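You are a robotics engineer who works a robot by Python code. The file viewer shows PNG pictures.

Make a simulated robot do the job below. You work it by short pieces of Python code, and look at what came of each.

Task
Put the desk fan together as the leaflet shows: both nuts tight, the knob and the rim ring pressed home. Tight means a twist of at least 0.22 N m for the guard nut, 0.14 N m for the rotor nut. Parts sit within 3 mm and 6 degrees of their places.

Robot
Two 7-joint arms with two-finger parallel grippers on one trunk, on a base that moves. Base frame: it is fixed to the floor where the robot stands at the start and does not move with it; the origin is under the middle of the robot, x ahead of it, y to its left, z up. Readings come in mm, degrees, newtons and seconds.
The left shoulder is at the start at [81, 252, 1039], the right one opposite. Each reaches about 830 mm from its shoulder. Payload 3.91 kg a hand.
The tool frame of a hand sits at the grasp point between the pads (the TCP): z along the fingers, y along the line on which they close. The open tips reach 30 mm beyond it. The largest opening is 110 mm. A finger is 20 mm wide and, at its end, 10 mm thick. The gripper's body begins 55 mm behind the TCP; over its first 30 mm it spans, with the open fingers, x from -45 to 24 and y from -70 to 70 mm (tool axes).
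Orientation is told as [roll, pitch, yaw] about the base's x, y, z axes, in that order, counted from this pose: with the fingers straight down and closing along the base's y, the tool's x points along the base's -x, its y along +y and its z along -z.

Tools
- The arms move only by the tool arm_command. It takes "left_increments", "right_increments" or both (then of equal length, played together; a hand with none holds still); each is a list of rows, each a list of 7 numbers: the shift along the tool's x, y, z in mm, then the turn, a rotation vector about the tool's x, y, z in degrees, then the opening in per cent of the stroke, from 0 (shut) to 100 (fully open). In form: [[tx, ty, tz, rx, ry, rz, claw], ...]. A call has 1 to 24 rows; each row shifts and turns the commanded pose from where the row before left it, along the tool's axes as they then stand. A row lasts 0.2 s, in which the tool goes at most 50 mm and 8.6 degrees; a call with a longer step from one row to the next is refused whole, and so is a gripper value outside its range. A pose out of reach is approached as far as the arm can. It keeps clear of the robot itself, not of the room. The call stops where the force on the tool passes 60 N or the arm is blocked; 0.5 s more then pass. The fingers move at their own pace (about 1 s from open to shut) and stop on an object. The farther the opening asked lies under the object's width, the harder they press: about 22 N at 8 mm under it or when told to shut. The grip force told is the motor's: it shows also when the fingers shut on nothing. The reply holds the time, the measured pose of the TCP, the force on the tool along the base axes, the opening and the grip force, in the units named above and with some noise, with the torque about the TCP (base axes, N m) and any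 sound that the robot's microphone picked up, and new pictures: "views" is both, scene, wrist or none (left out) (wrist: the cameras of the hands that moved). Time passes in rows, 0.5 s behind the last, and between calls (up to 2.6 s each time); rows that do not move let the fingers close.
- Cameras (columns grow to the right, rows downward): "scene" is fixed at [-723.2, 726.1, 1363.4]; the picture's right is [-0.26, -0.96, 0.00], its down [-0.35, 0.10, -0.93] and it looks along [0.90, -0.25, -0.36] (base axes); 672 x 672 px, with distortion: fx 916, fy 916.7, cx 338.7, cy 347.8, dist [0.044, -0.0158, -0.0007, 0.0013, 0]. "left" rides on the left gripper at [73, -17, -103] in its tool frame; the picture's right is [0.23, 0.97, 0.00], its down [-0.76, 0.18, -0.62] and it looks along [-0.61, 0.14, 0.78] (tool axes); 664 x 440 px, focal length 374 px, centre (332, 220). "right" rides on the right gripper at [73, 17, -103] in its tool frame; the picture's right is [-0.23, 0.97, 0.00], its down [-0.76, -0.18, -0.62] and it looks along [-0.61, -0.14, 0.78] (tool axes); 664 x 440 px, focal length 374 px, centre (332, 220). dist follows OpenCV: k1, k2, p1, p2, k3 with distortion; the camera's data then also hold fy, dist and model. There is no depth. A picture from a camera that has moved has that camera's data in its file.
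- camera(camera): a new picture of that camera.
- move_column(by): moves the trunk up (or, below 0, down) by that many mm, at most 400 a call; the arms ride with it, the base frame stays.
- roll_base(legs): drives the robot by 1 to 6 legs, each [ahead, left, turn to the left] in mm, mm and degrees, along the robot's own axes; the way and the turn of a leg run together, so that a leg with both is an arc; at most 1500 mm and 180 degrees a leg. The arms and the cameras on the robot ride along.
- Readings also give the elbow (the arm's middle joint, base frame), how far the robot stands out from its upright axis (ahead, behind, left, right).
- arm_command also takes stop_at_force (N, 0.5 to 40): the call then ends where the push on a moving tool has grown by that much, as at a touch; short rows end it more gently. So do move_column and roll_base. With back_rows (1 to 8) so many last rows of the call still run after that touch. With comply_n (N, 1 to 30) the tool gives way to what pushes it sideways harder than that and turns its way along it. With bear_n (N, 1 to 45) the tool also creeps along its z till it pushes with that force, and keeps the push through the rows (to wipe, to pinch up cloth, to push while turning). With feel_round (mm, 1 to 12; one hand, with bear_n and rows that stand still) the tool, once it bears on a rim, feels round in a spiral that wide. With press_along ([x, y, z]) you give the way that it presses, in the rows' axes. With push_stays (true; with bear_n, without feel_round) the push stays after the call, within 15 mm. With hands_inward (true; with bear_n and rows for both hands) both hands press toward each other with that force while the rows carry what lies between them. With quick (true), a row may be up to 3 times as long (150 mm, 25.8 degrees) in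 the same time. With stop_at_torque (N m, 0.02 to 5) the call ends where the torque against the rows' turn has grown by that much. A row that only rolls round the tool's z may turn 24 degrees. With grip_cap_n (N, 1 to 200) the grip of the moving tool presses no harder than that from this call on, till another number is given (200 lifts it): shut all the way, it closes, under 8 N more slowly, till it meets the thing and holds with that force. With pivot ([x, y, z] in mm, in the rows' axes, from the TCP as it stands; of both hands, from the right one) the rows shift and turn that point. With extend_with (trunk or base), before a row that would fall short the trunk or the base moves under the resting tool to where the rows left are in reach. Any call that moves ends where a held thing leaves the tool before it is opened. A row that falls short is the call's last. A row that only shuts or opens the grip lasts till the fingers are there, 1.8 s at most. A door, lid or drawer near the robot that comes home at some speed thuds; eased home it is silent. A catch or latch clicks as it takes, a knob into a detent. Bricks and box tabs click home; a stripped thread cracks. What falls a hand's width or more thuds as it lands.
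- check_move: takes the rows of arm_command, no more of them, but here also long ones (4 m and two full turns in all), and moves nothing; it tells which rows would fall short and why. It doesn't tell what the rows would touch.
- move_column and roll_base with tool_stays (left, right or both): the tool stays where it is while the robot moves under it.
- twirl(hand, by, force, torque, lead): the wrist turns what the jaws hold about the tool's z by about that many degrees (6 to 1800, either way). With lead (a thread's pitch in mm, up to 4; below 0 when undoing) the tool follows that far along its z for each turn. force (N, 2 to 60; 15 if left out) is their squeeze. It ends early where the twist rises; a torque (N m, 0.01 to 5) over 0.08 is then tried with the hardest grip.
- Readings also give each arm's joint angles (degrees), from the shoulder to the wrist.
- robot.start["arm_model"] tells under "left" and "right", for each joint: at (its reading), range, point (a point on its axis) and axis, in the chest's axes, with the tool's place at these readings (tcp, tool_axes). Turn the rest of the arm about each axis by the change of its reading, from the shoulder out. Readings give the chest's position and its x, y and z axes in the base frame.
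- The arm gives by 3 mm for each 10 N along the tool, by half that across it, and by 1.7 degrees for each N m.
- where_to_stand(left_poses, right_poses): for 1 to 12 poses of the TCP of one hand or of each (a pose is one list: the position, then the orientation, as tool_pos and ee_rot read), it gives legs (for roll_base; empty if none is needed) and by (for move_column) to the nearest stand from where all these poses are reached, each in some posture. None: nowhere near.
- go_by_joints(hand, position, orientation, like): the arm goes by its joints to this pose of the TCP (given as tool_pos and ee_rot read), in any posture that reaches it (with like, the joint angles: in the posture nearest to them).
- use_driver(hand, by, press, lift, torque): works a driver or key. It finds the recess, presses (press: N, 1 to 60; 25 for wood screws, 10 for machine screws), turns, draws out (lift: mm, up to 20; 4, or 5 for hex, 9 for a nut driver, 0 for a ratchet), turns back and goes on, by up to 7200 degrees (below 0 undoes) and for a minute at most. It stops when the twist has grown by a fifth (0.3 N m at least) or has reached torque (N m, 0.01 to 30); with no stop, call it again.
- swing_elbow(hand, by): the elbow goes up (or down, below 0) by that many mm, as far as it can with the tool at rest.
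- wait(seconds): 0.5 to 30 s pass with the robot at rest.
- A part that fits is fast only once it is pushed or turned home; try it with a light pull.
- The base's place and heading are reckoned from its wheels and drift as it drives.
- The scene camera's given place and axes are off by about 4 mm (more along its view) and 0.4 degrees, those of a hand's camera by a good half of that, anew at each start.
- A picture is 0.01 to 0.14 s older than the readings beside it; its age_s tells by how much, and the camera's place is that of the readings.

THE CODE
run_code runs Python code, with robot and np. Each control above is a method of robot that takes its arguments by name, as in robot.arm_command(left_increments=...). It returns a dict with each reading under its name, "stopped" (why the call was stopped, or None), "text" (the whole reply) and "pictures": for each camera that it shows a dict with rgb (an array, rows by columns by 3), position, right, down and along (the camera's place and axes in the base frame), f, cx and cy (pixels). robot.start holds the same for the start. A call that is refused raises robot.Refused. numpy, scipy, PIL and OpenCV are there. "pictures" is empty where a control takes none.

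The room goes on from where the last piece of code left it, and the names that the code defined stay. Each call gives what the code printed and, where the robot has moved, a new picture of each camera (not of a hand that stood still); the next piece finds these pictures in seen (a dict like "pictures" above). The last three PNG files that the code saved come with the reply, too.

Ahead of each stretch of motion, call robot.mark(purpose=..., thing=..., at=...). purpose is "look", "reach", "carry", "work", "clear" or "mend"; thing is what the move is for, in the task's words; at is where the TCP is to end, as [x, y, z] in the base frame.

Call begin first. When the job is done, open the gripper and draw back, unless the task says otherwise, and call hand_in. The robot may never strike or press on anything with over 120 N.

Request:
begin()

```text
The code runs in /workdir/runs/start0.
clock: 0.0
left_tool_pos: [402.5, 444.2, 1036.2]
left_ee_rot: [-0.1, 0.0, 0.0]
left_force: [0.3, -0.4, 0.0]
left_ft_torque: [-0.02, 0.02, 0.04]
left_gripper_width: 109.8
left_grip_force: 0.0
left_joint angles: [25.7, 110.0, 27.3, 109.5, 115.3, -100.0, 28.0]
left_elbow: [122.3, 560.1, 1163.0]
right_tool_pos: [432.5, 18.7, 1085.1]
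right_ee_rot: [0.0, 0.1, 0.0]
right_force: [-0.1, -0.4, -0.6]
right_ft_torque: [0.02, 0.01, -0.01]
right_gripper_width: 109.9
right_grip_force: 0.1
right_joint angles: [138.7, 5.4, -65.9, 88.0, 105.7, -115.2, 89.4]
right_elbow: [399.8, -257.5, 1137.6]
trunk travel left (down, up): [-300.0, 214.0]
robot x, y, heading: [1.1, 0.3, -0.1]
stands out: [489.0, 316.0, 636.0, 324.0]
chest position: [64.3, -0.9, 1049.7]
chest axes: [[0.8328, 0.0, -0.5536], [0.0, 1.0, 0.0], [0.5536, 0.0, 0.8328]]
at 0 s; pictures: scene, right, left
```

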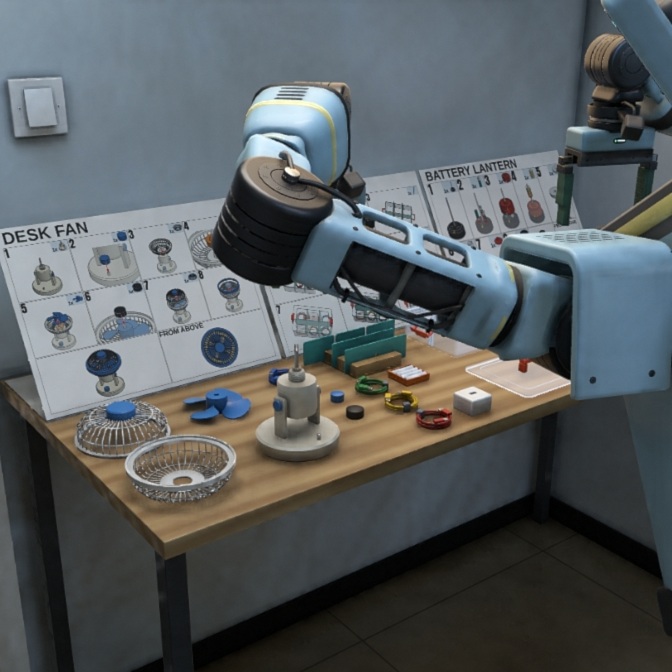

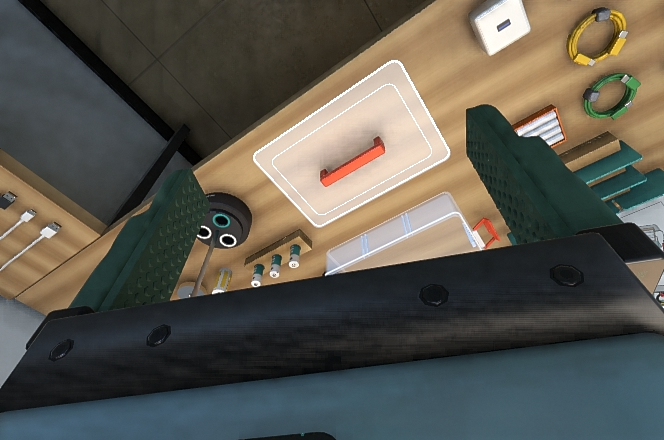

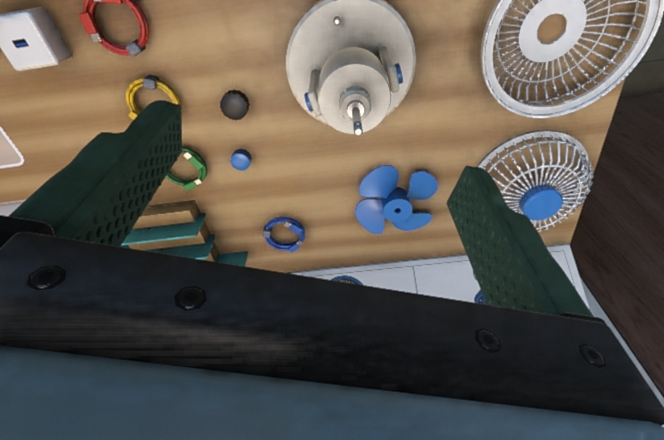

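```python
from PIL import Image
import cv2
print(robot.start.keys())
P=robot.start['pictures']
for k,v in P.items():
    print(k,{a:(b if a!='rgb' else b.shape) for a,b in v.items()})
print(robot.start['arm_model'])
def crop(img,box,s,name):
    im=Image.fromarray(img).crop(box); im=im.resize((int(im.width*s),int(im.height*s)),Image.LANCZOS); im.save(name); return im
crop(P['scene']['rgb'],(0,190,290,420),4.5,'a.png')
crop(P['scene']['rgb'],(50,320,400,530),4,'b.png')
crop(P['left']['rgb'],(200,0,664,300),3,'c.png')
```

```text
dict_keys(['stopped', 'text', 'clock', 'left_tool_pos', 'left_ee_rot', 'left_force', 'left_ft_torque', 'left_gripper_width', 'left_grip_force', 'left_joint angles', 'left_elbow', 'right_tool_pos', 'right_ee_rot', 'right_force', 'right_ft_torque', 'right_gripper_width', 'right_grip_force', 'right_joint angles', 'right_elbow', 'trunk travel left (down, up)', 'robot x, y, heading', 'stands out', 'chest position', 'chest axes', 'pictures', 'arm_model'])
scene {'position': array([-723.2,  726.1, 1363.4]), 'right': array([-0.2637, -0.9646,  0.    ]), 'down': array([-0.3512,  0.096 , -0.9314]), 'along': array([ 0.8984, -0.2456, -0.3641]), 'f': 916.0, 'cx': 338.7, 'cy': 347.8, 'fy': 916.7, 'dist': array([ 0.044 , -0.0158, -0.0007,  0.0013,  0.    ]), 'model': 'radial', 'age_s': 0.043, 'rgb': (672, 672, 3)}
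right {'position': array([ 358.2,   33.9, 1188.3]), 'right': array([ 0.2273,  0.9738, -0.0016]), 'down': array([ 0.7613, -0.1768,  0.6238]), 'along': array([ 0.6072, -0.1431, -0.7816]), 'f': 374.5, 'cx': 332.0, 'cy': 220.0, 'age_s': 0.034, 'rgb': (440, 664, 3)}
left {'position': array([ 330.6,  426.3, 1140.1]), 'right': array([-0.2287,  0.9734,  0.0018]), 'down': array([0.762 , 0.178 , 0.6226]), 'along': array([ 0.6058,  0.1438, -0.7825]), 'f': 374.5, 'cx': 332.0, 'cy': 220.0, 'age_s': 0.028, 'rgb': (440, 664, 3)}
{'left': {'at': [25.73, 110.03, 27.32, 109.55, 115.34, -100.02, 28.03], 'range': [[-66.0, 170.0], [-23.0, 147.0], [-147.0, 147.0], [2.0, 144.0], [-164.0, 164.0], [-115.0, 115.0], [-172.0, 172.0]], 'point': [[20.0, 182.0, 0.0], [20.0, 252.0, 0.0], [5.2, 345.8, 30.8], [-11.1, 560.0, 125.9], [52.6, 539.5, 204.0], [183.7, 442.9, 334.8], [214.1, 442.9, 289.0]], 'axis': [[0.0, -1.0, 0.0], [0.9009, 0.0, 0.4341], [0.1487, -0.9395, -0.3085], [0.7758, 0.3043, -0.5528], [-0.6276, 0.4625, -0.6262], [-0.3909, -0.8829, -0.2603], [-0.5538, -0.0002, 0.8326]], 'slides': [False, False, False, False, False, False, False], 'tcp': [288.9, 442.9, 176.6], 'tool_axes': [[-0.8326, -0.0004, -0.5538], [-0.0005, 1.0, 0.0], [0.5538, 0.0002, -0.8326]]}, 'right': {'at': [138.75, 5.37, -65.93, 88.03, 105.71, -115.17, 89.42], 'range': [[-66.0, 170.0], [-23.0, 147.0], [-147.0, 147.0], [2.0, 144.0], [-164.0, 164.0], [-115.0, 115.0], [-172.0, 172.0]], 'point': [[20.0, -182.0, 0.0], [20.0, -252.0, 0.0], [85.5, -261.3, 74.7], [231.0, -255.9, 259.1], [228.5, -170.6, 316.5], [181.0, 18.5, 391.4], [211.5, 18.4, 345.6]], 'axis': [[0.0, -1.0, 0.0], [0.7518, 0.0, -0.6594], [0.6565, -0.0936, 0.7485], [-0.7116, -0.4061, 0.5733], [-0.2276, 0.9053, 0.3588], [0.8325, -0.0102, 0.5539], [0.5539, -0.0005, -0.8326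]], 'slides': [False, False, False, False, False, False, False], 'tcp': [286.2, 18.4, 233.2], 'tool_axes': [[-0.8326, 0.0001, -0.5539], [0.0004, 1.0, -0.0004], [0.5539, -0.0005, -0.8326]]}}
at 0 s; pictures: a.png, b.png, c.png
```

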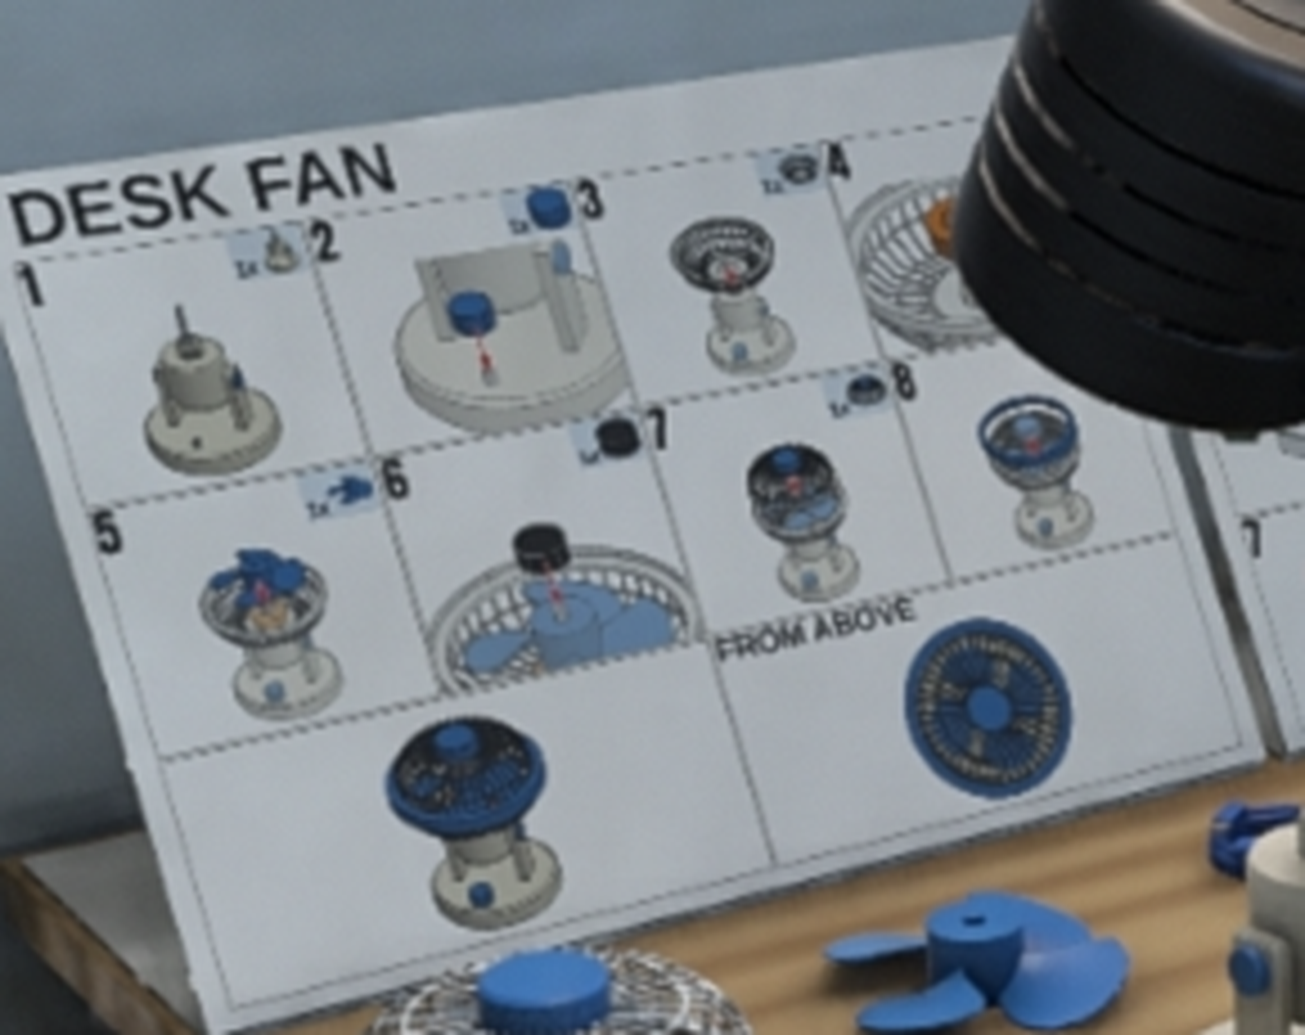

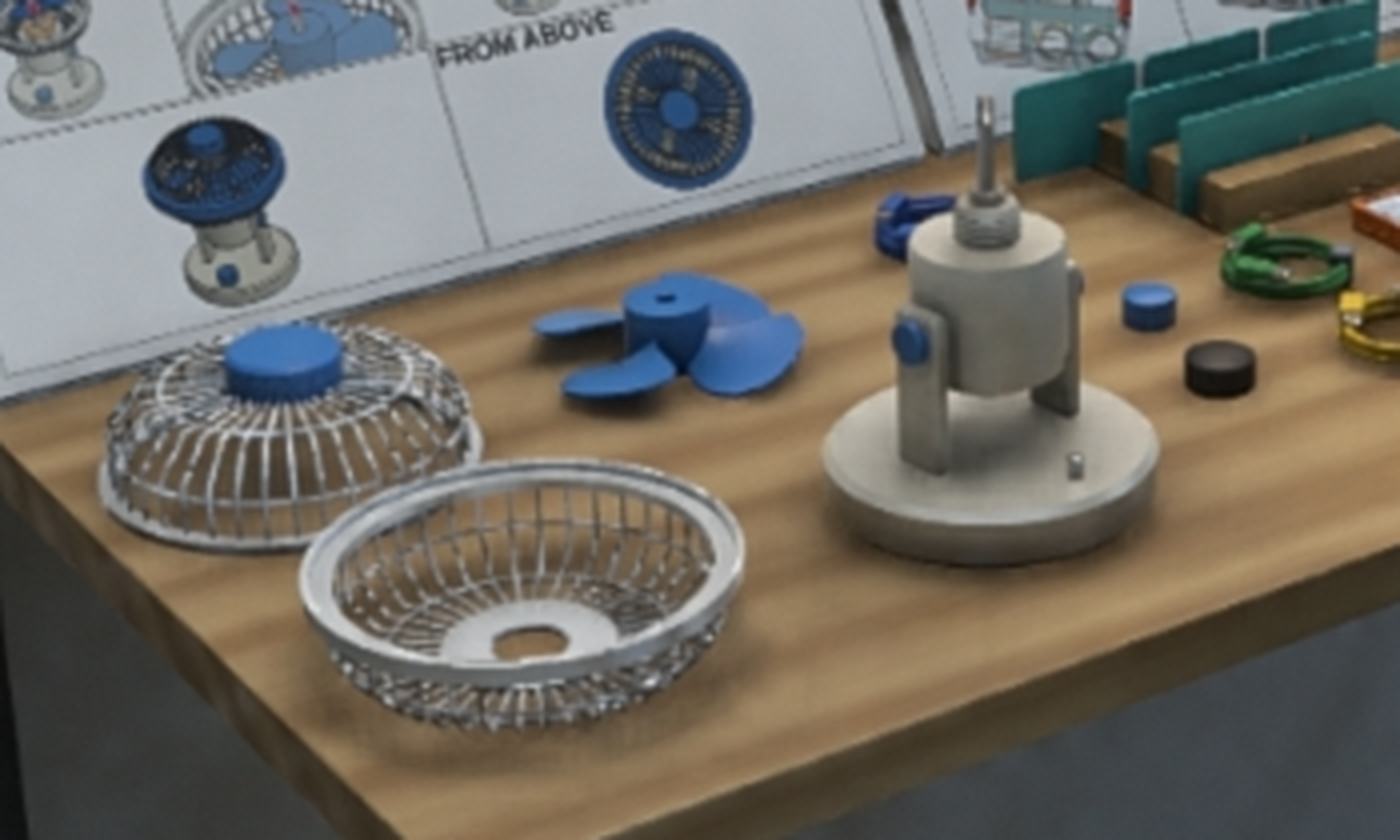

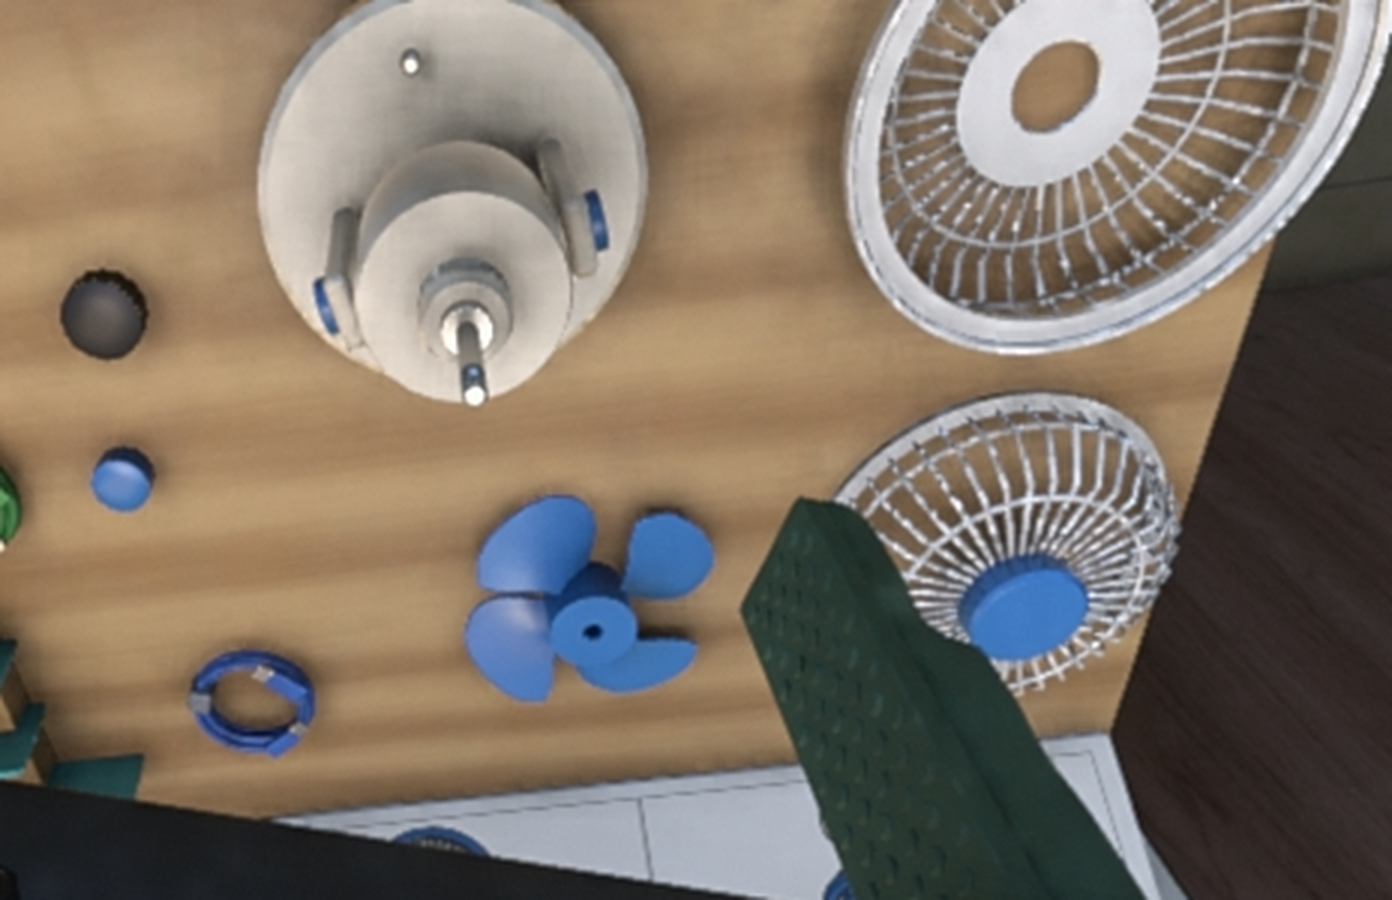

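```python
crop(P['scene']['rgb'],(0,0,672,672),2.2,'a.png')
crop(P['scene']['rgb'],(290,140,672,460),4,'b.png')
crop(P['right']['rgb'],(0,0,664,330),2.4,'c.png')
```

```text
at 0 s; pictures: a.png, b.png, c.png
```

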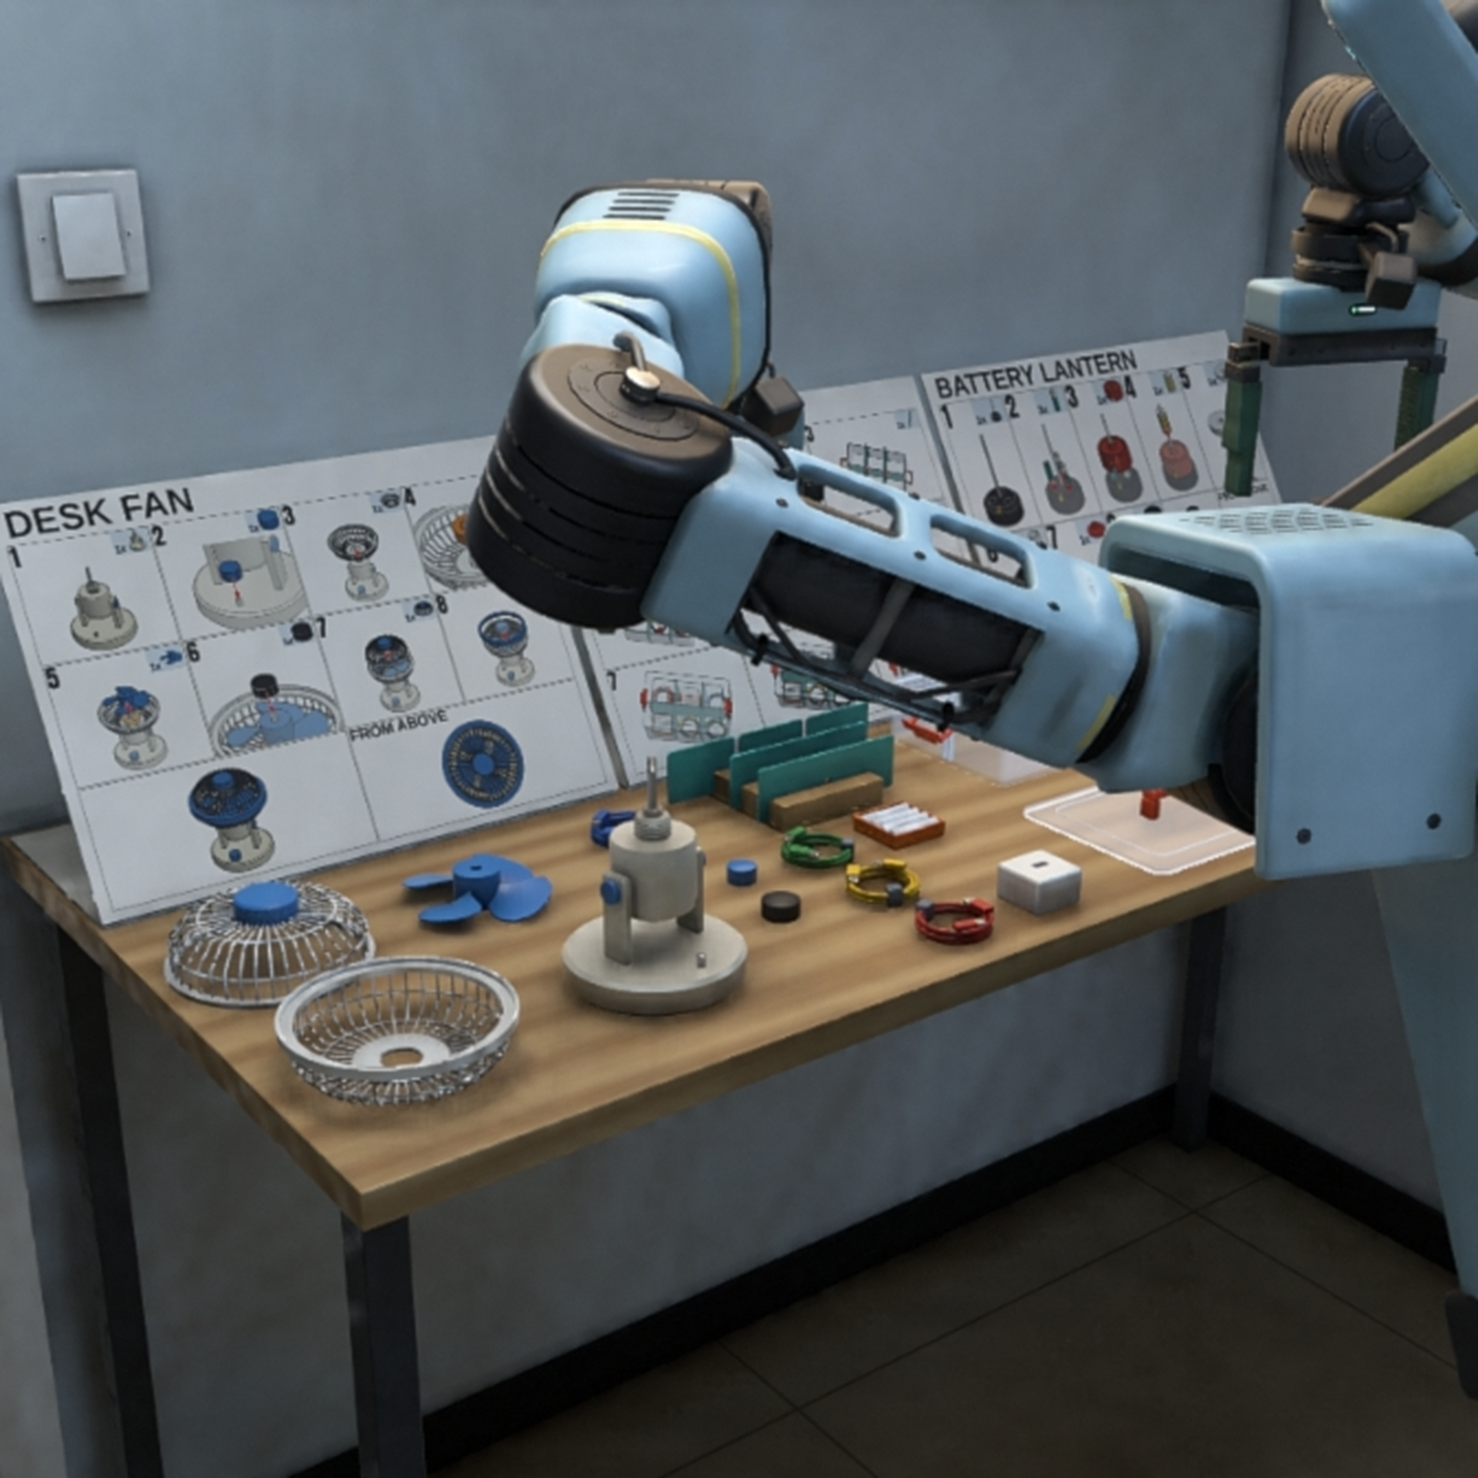

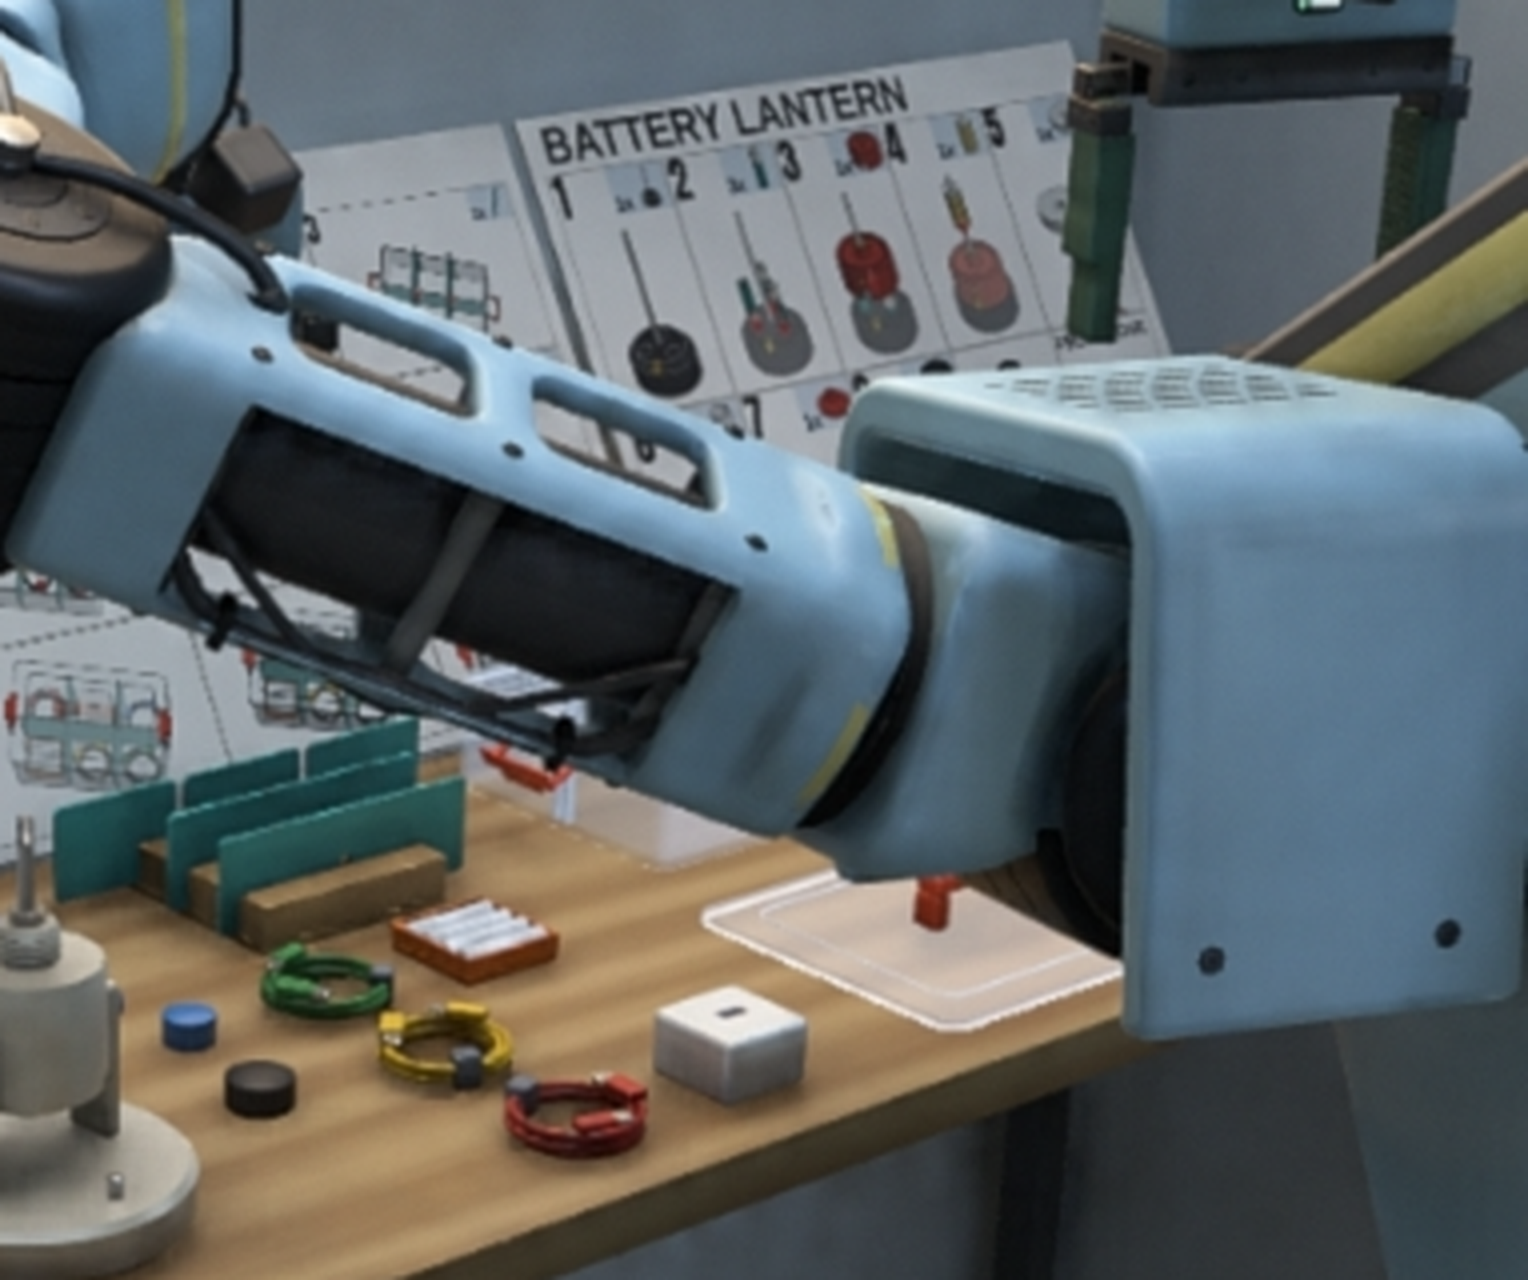

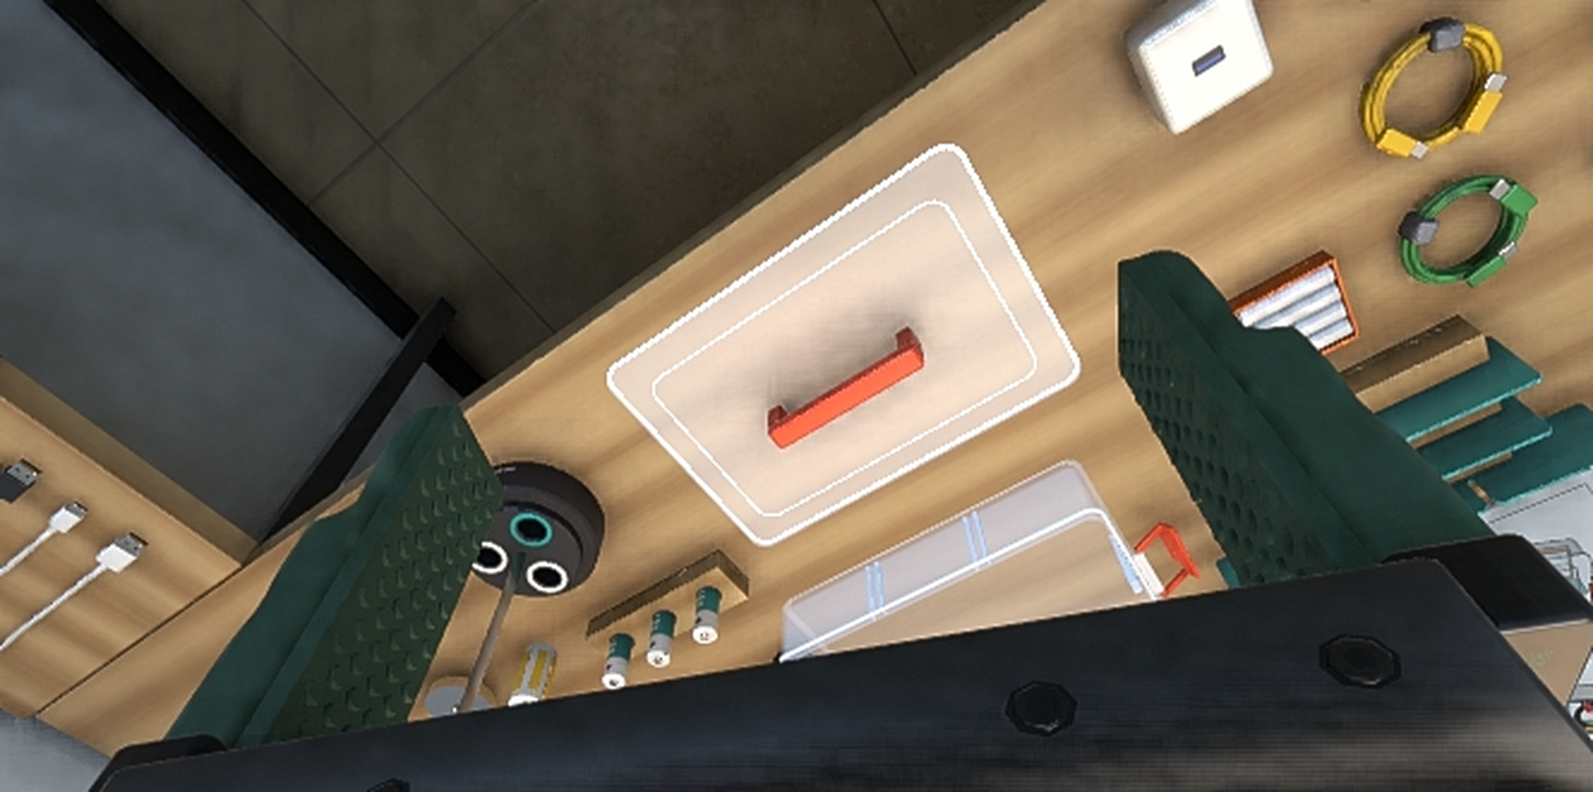

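```python
from scipy.spatial.transform import Rotation as Rot
from scipy.optimize import least_squares
np.set_printoptions(precision=1,suppress=True,linewidth=160)
def ray(c,u,v):
    if 'dist' in c and c['dist'] is not None:
        K=np.array([[c['f'],0,c['cx']],[0,c.get('fy',c['f']),c['cy']],[0,0,1.]])
        x,y=cv2.undistortPoints(np.array([[[u,v]]],float),K,np.array(c['dist'],float))[0,0]
    else:
        x=(u-c['cx'])/c['f']; y=(v-c['cy'])/c['f']
    d=x*np.array(c['right'])+y*np.array(c['down'])+np.array(c['along'])
    return np.array(c['position'],float),d/np.linalg.norm(d)
def proj(c,p):
    p=np.atleast_2d(np.array(p,float))-np.array(c['position'])
    z=p@np.array(c['along']); x=p@np.array(c['right'])/z; y=p@np.array(c['down'])/z
    if 'dist' in c and c['dist'] is not None:
        k1,k2,p1,p2,k3=c['dist']; r2=x*x+y*y; g=1+k1*r2+k2*r2**2+k3*r2**3
        x,y=x*g+2*p1*x*y+p2*(r2+2*x*x), y*g+p1*(r2+2*y*y)+2*p2*x*y
    return np.stack([c['cx']+c['f']*x,c['cy']+c.get('fy',c['f'])*y],1)
def onz(c,u,v,z):
    o,d=ray(c,u,v); return o+d*(z-o[2])/d[2]
def tri(*obs):
    A=np.zeros((3,3));b=np.zeros(3);R=[]
    for c,u,v in obs:
        o,d=ray(c,u,v); M=np.eye(3)-np.outer(d,d); A+=M;b+=M@o;R.append((o,M))
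    p=np.linalg.solve(A,b); return p,[round(float(np.linalg.norm(M@(p-o))),1) for o,M in R]
S0,L0,R0=P['scene'],P['left'],P['right']
def s_b(x,y): return (50+x/4-0.5,320+y/4-0.5)
def l_c(x,y): return (200+x/3-0.5,y/3-0.5)
for n,s,l in [('shaft top',(986,100),(475,394)),('pin top',(1076,457),(411,64)),('knob top',(1150,293),(122,484)),('nut top',(1220,354),(104,319)),('rotor top',(666,298),(593,632)),('fguard cap',(284,347),(1028,614)),('rguard hole',(531,642),(1056,87))]:
    print(n,tri((S0,*s_b(*s)),(L0,*l_c(*l))))
for n,s in [('front-left corner',(362/2.2,1196/2.2)),('front edge',(1250/2.2,875/2.2)),('left back',(0,838/2.2))]:
    print(n,onz(S0,*s,750))
for n,s in [('front edge',(1040/2.4,0)),('front edge',(465/2.4,408/2.4)),('inner corner',(243/2.4,563/2.4)),('wing edge',(0,395/2.4)),('wing back',(35/2.4,715/2.4))]:
    print(n,onz(R0,*s,750))
```

```text
shaft top (array([434.3, 469.9, 905. ]), [1.1, 1.1])
pin top (array([394.5, 447.8, 783.8]), [2.1, 2.1])
knob top (array([560.8, 375.9, 766.3]), [1.9, 1.9])
nut top (array([497.2, 365.2, 767.3]), [2.1, 2.1])
rotor top (array([578.3, 566.8, 778.8]), [0.9, 0.9])
fguard cap (array([517. , 712.2, 803.2]), [1.0, 1.0])
rguard hole (array([359.5, 643.7, 758.5]), [1.1, 1.1])
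front-left corner [229.3 680.2 750. ]
front edge [480.1  14.4 750. ]
left back [792.8 900.4 750. ]
front edge [442.7 119.5 750. ]
front edge [ 572. -209.  750.]
inner corner [ 646.1 -400.7  750. ]
wing edge [ 505.4 -458.5  750. ]
wing back [ 744.3 -643.5  750. ]
at 0 s; pictures: none, as the robot has not moved
```

```python
from scipy.spatial.transform import Slerp
RB=np.diag([-1.,1,-1])
def R_of(rpy): return Rot.from_euler('xyz',rpy,degrees=True).as_matrix()@RB
def rpy_of(R): return Rot.from_matrix(R@RB.T).as_euler('xyz',degrees=True)
def Ryt(yaw,tilt=0,side=0):  # tilt>0: fingers swing outward along the heading
    return (Rot.from_euler('z',yaw,degrees=True)*Rot.from_euler('y',-tilt,degrees=True)*Rot.from_euler('x',side,degrees=True)).as_matrix()@RB
last=dict(robot.start)
grip={'left':100.,'right':100.}
def upd(r):
    for k,v in r.items():
        if k!='pictures': last[k]=v
    return r
def pose(h): return np.array(last[h+'_tool_pos'],float),R_of(last[h+'_ee_rot'])
def dense(p0,R0_,g0,wps,blend=25):
    # wps: list of (pos,R or None,grip or None); rounded corners
    ps=[np.array(p0,float)];Rs=[R0_];gs=[g0]
    for w in wps:
        ps.append(np.array(w[0],float));Rs.append(w[1] if len(w)>1 and w[1] is not None else Rs[-1]);gs.append(w[2] if len(w)>2 and w[2] is not None else gs[-1])
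    seg=[max(np.linalg.norm(ps[i+1]-ps[i]),np.degrees(Rot.from_matrix(Rs[i].T@Rs[i+1]).magnitude())*50/8.6,1e-3) for i in range(len(wps))]
    s=np.r_[0,np.cumsum(seg)]; ps=np.array(ps); sl=Slerp(s,Rot.from_matrix(np.array(Rs)))
    def f(t):
        w=min(blend,t,s[-1]-t); tt=np.clip(t+np.linspace(-w,w,11),0,s[-1])
        p=np.array([np.interp(tt,s,ps[:,k]).mean() for k in range(3)])
        return p,sl(tt).mean().as_matrix(),float(np.interp(t,s,gs))
    return f,s[-1]
def nrows(L,step): return max(1,int(np.ceil(L/step*1.3)))
def prof(n):
    t=(np.arange(n)+0.5)/n; v=np.minimum(1,np.minimum(t,1-t)/0.22+0.05); return np.cumsum(v)/v.sum()
def mkrows(h,wps,step=42,n=None,blend=25,start=None,even=False):
    p,R=start if start is not None else pose(h)
    f,L=dense(p,R,grip[h],wps,blend)
    if n is None: n=nrows(L,step) if not even else max(1,int(np.ceil(L/step)))
    rows=[]
    for a in (prof(n) if not even else (np.arange(n)+1)/n):
        q,Q,g=f(min(L,a*L))
        rows.append([*(R.T@(q-p)),*Rot.from_matrix(R.T@Q).as_rotvec(degrees=True),float(np.clip(g,0,100))]); p,R=q,Q
    return [[float(x) for x in r] for r in rows]
def brief(r,hs=('left','right')):
    print('t',r.get('clock'),'stopped:',r.get('stopped'))
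    for h in hs:
        if h+'_tool_pos' in r: print(' ',h,'pos',r[h+'_tool_pos'],'rot',r[h+'_ee_rot'],'F',r[h+'_force'],'T',r[h+'_ft_torque'],'w',r[h+'_gripper_width'],'gf',r[h+'_grip_force'],'\n     q',r[h+'_joint angles'],'elbow',r[h+'_elbow'])
    ex=[l for l in r['text'].split('\n') if not l.startswith(('left_','right_','clock','chest','stands out','trunk travel','robot x'))]
    if ex: print('  >>',' | '.join(ex))
def send(left=None,right=None,show=True,**kw):
    a={}
    if left is not None: a['left_increments']=left
    if right is not None: a['right_increments']=right
    r=upd(robot.arm_command(**a,**kw))
    if left is not None: grip['left']=left[-1][6]
    if right is not None: grip['right']=right[-1][6]
    if show: brief(r,[h for h,x in (('left',left),('right',right)) if x is not None])
    return r
def go(h,wps,step=42,blend=25,n=None,even=False,**kw):
    rows=mkrows(h,wps,step,n,blend,even=even)
    assert len(rows)<=24,len(rows)
    return send(**{h:rows},**kw)
def go2(wl,wr,step=42,blend=25,**kw):
    n=max(len(mkrows('left',wl,step,blend=blend)),len(mkrows('right',wr,step,blend=blend)))
    assert n<=24,n
    return send(left=mkrows('left',wl,n=n,blend=blend),right=mkrows('right',wr,n=n,blend=blend),**kw)
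def chk(h,wps,step=42,**kw):
    rows=mkrows(h,wps,step,**kw)
    if len(rows)>24: rows=mkrows(h,wps,n=24,**kw)
    r=robot.check_move(**{h+'_increments':rows}); print(len(rows),'rows:',r['text']); return r
CAM={'left':(np.array([73,-17,-103.]),np.array([[0.2287,0.9734,0],[-0.762,0.178,-0.6226],[-0.6058,0.1438,0.7825]])),
     'right':(np.array([73,17,-103.]),np.array([[-0.2273,0.9738,0],[-0.7613,-0.1768,-0.6238],[-0.6072,-0.1431,0.7816]]))}
def vcam(h,p,R):
    o,A=CAM[h]; return dict(position=np.array(p)+R@o,right=R@A[0],down=R@A[1],along=R@A[2],f=374.5,cx=332.,cy=220.)
U=np.array([0.933,0.36,0]);V=np.array([-0.36,0.933,0])
for p,R in [([420,-300,1120],Ryt(-55,15)),([330,-380,1130],Ryt(-95,15))]:
    c=vcam('right',p,R)
    print([np.round([onz(c,*x,750)@U,onz(c,*x,750)@V]) for x in [(0,0),(332,0),(664,0),(0,300),(332,260),(664,200)]])
    chk('right',[(p,R)])
```

```text
[array([ -51., -520.]), array([ 307., -522.]), array([ 701., -523.]), array([ -514., -1223.]), array([  318., -1093.]), array([ 995., -907.])]
11 rows: every row is in reach
[array([-151., -325.]), array([ 128., -561.]), array([ 436., -821.]), array([-975., -571.]), array([ -238., -1016.]), array([  414., -1315.])]
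18 rows: right hand would fall short: row 13, 14, 15, 16, 17 (row 13: joint 1, 6 at its end (1 is at the shoulder); short by 30.0 mm and 7.0 degrees; another posture of the arm reaches the last pose; with extend_with the robot looks for a place from which the rows are in reach)
at 0 s; pictures: scene
```

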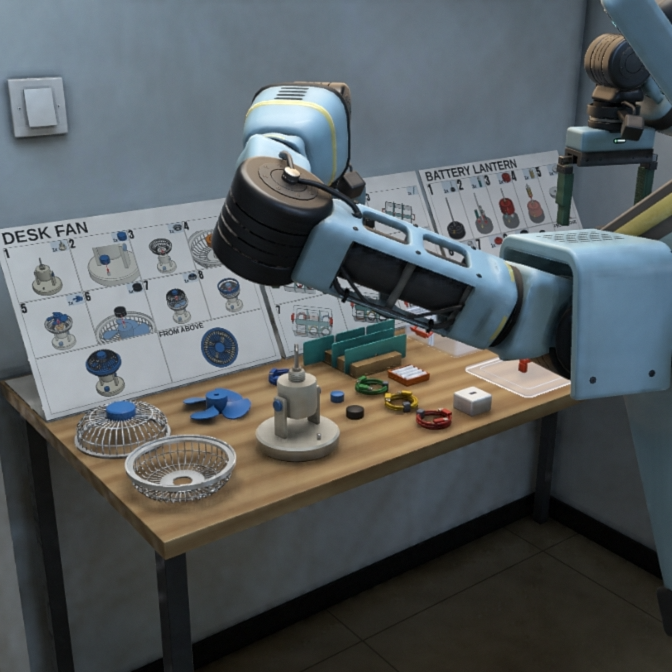

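```python
robot.mark(purpose="look",thing="guard nut and rim ring",at=[420,-250,1120])
r=go('right',[([420,-250,1120],Ryt(-55,15))],views='wrist')
R1=r['pictures']['right']
crop(R1['rgb'],(0,0,664,330),2.4,'a.png')
```

```text
t 2.7 stopped: None
  right pos [418.4, -250.8, 1121.5] rot [-0.1, -15.1, -55.0] F [0.2, 0.3, 0.1] T [-0.03, -0.02, 0.0] w 109.9 gf 0.0 
     q [162.8, 46.9, -88.0, 111.3, 113.9, -115.7, 120.9] elbow [277.3, -473.8, 1197.2]
  >> right joints allow a turn about the tool's z of: [50.0, -290.0]
at 3 s; pictures: scene, right, a.png
```

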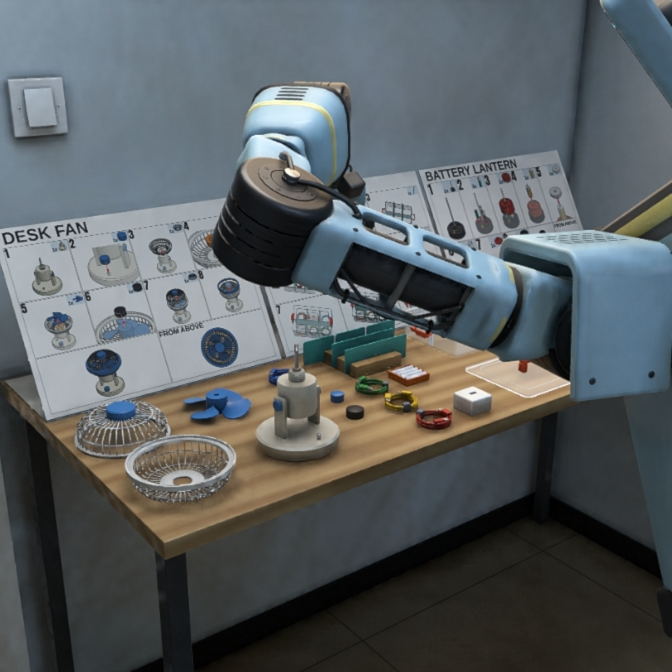

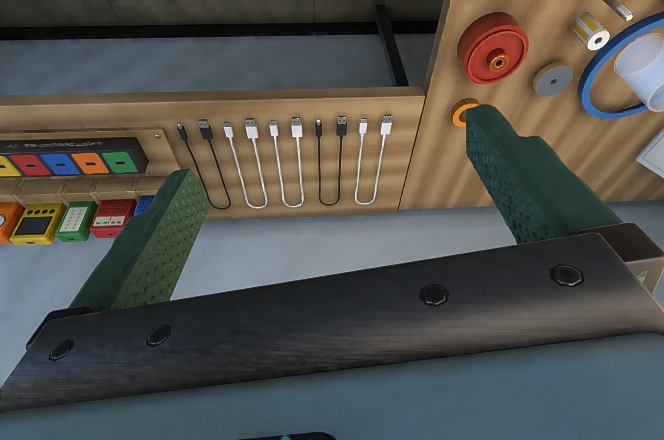

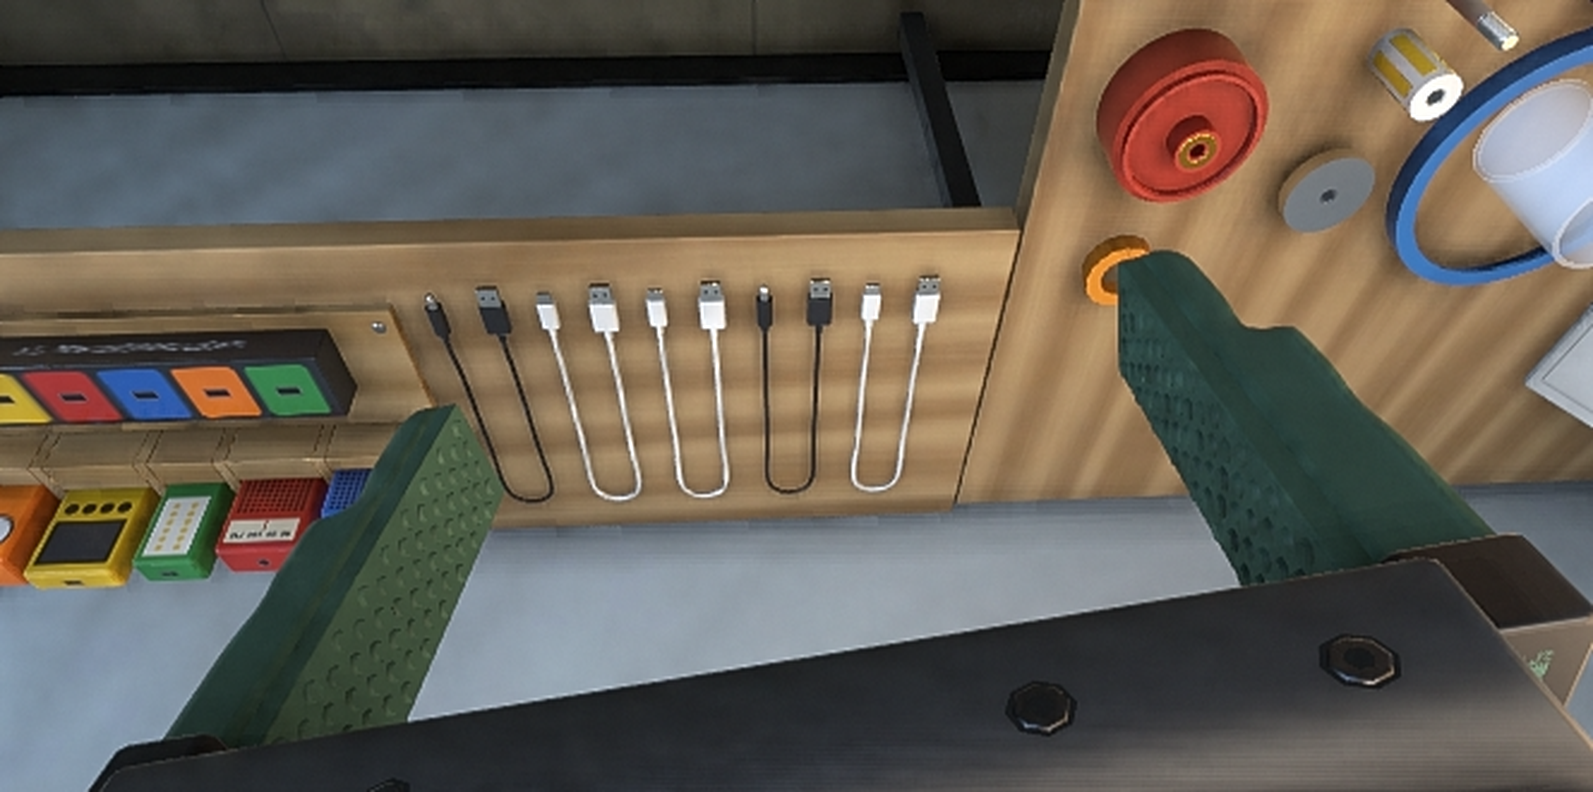

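```python
def r_c(x,y): return (x/2.4-0.5,y/2.4-0.5)
for n,s,z in [('nut',(1123,274),762),('red',(1195,150),790),('ring l',(1390,210),762),('ring b',(1470,284),762),('ring t',(1593,45),762),('globe base',(1535,130),750),('grey',(1328,196),760),('led',(1436,96),790),('leaflet corner',(1527,378),750),('corner',(1020,232),750),('corner back',(957,505),750),('edge',(1082,0),750),('wing',(0,255),750),('rod top',(1508,40),900)]:
    p=onz(R1,*r_c(*s),z); print(n,p,round(p@U),round(p@V))
print('rod top',tri((R1,*r_c(1508,40)),(R0,*r_c(455,716))))
print('led top',tri((R1,*r_c(1436,96)),(R0,*r_c(527,705))))
print('lantern base',onz(R0,*r_c(518,555),780))
crop(R1['rgb'],(420,0,664,160),6,'a.png')
```

```text
nut [ 715.7 -398.6  762. ] 524 -630
red [ 679.3 -308.5  790. ] 523 -532
ring l [ 836.  -307.7  762. ] 669 -588
ring b [ 933.8 -328.6  762. ] 753 -643
ring t [ 851.8 -202.3  762. ] 722 -495
globe base [ 882.5 -245.7  750. ] 735 -547
grey [ 795.1 -314.4  760. ] 629 -580
led [ 772.3 -244.1  790. ] 633 -506
leaflet corner [1073.4 -378.5  750. ] 865 -740
corner [ 645.8 -401.4  750. ] 458 -607
corner back [ 744.9 -643.9  750. ] 463 -869
edge [ 601.  -280.7  750. ] 460 -478
wing [ 103.8 -614.   750. ] -124 -610
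rod top [ 672.5 -199.5  900. ] 556 -428
rod top (array([ 646.6, -197.1,  918.8]), [5.3, 5.3])
led top (array([ 760. , -241.6,  803. ]), [0.1, 0.1])
lantern base [ 656.9 -207.7  780. ]
at 3 s; pictures: a.png
```

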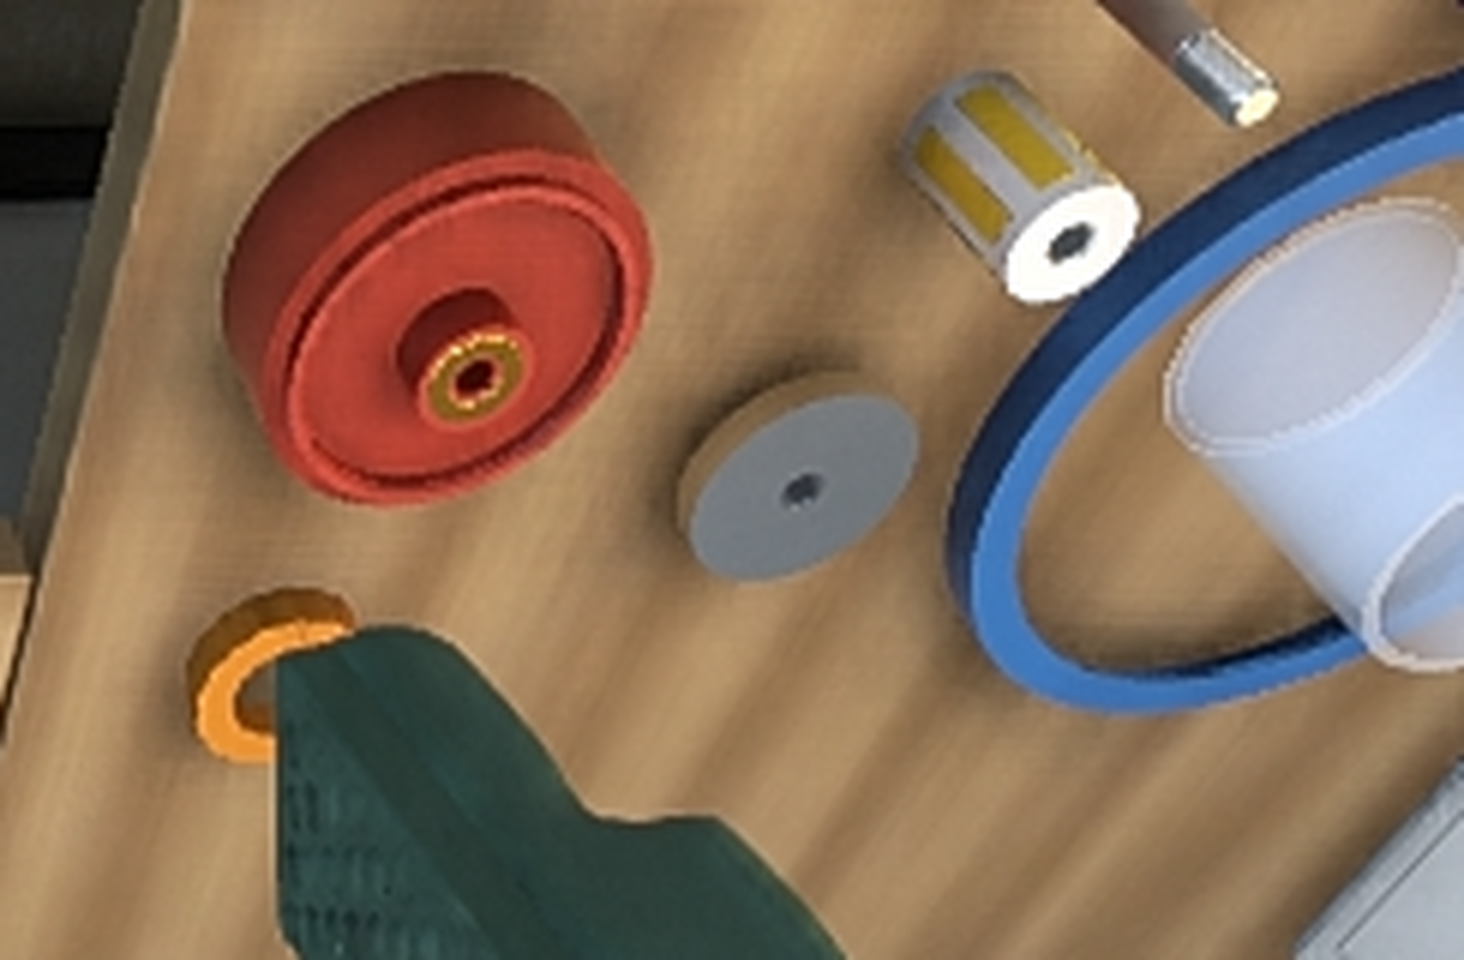

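```python
robot.mark(purpose="reach",thing="desk fan parts on the table",at=[281,701,1036])
r=upd(robot.roll_base(legs=[[151,92,27]]))
print(r['text'])
S1=r['pictures']['scene']
L1=robot.camera(camera='left')['pictures']['left']; R2=robot.camera(camera='right')['pictures']['right']
crop(L1['rgb'],(0,0,664,330),2.4,'a.png');crop(R2['rgb'],(0,0,664,330),2.4,'b.png')
```

```text
clock: 4.8
left_tool_pos: [271.5, 701.2, 1036.0]
left_ee_rot: [0.0, 0.0, 27.7]
left_force: [0.4, 1.0, 0.0]
left_ft_torque: [0.01, -0.01, 0.01]
left_gripper_width: 109.8
left_grip_force: 0.2
left_joint angles: [25.9, 110.1, 27.4, 109.5, 115.4, -100.2, 28.0]
left_elbow: [-29.1, 677.2, 1159.0]
right_tool_pos: [608.4, 94.2, 1122.4]
right_ee_rot: [0.0, -15.0, -27.2]
right_force: [-0.1, 0.8, -0.6]
right_ft_torque: [0.01, -0.02, 0.02]
right_gripper_width: 109.9
right_grip_force: 0.1
right_joint angles: [162.8, 46.9, -87.9, 111.3, 113.8, -115.7, 120.8]
right_elbow: [584.5, -169.7, 1195.1]
trunk travel left (down, up): [-299.0, 216.0]
robot x, y, heading: [121.8, 124.7, 27.6]
stands out: [483.0, 316.0, 636.0, 539.0]
chest position: [177.7, 152.8, 1048.8]
chest axes: [[0.7367, 0.3866, -0.5548], [-0.4648, 0.8854, -0.0003], [0.4911, 0.2581, 0.832]]
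at 5 s; pictures: scene, right, left, a.png, b.png
```

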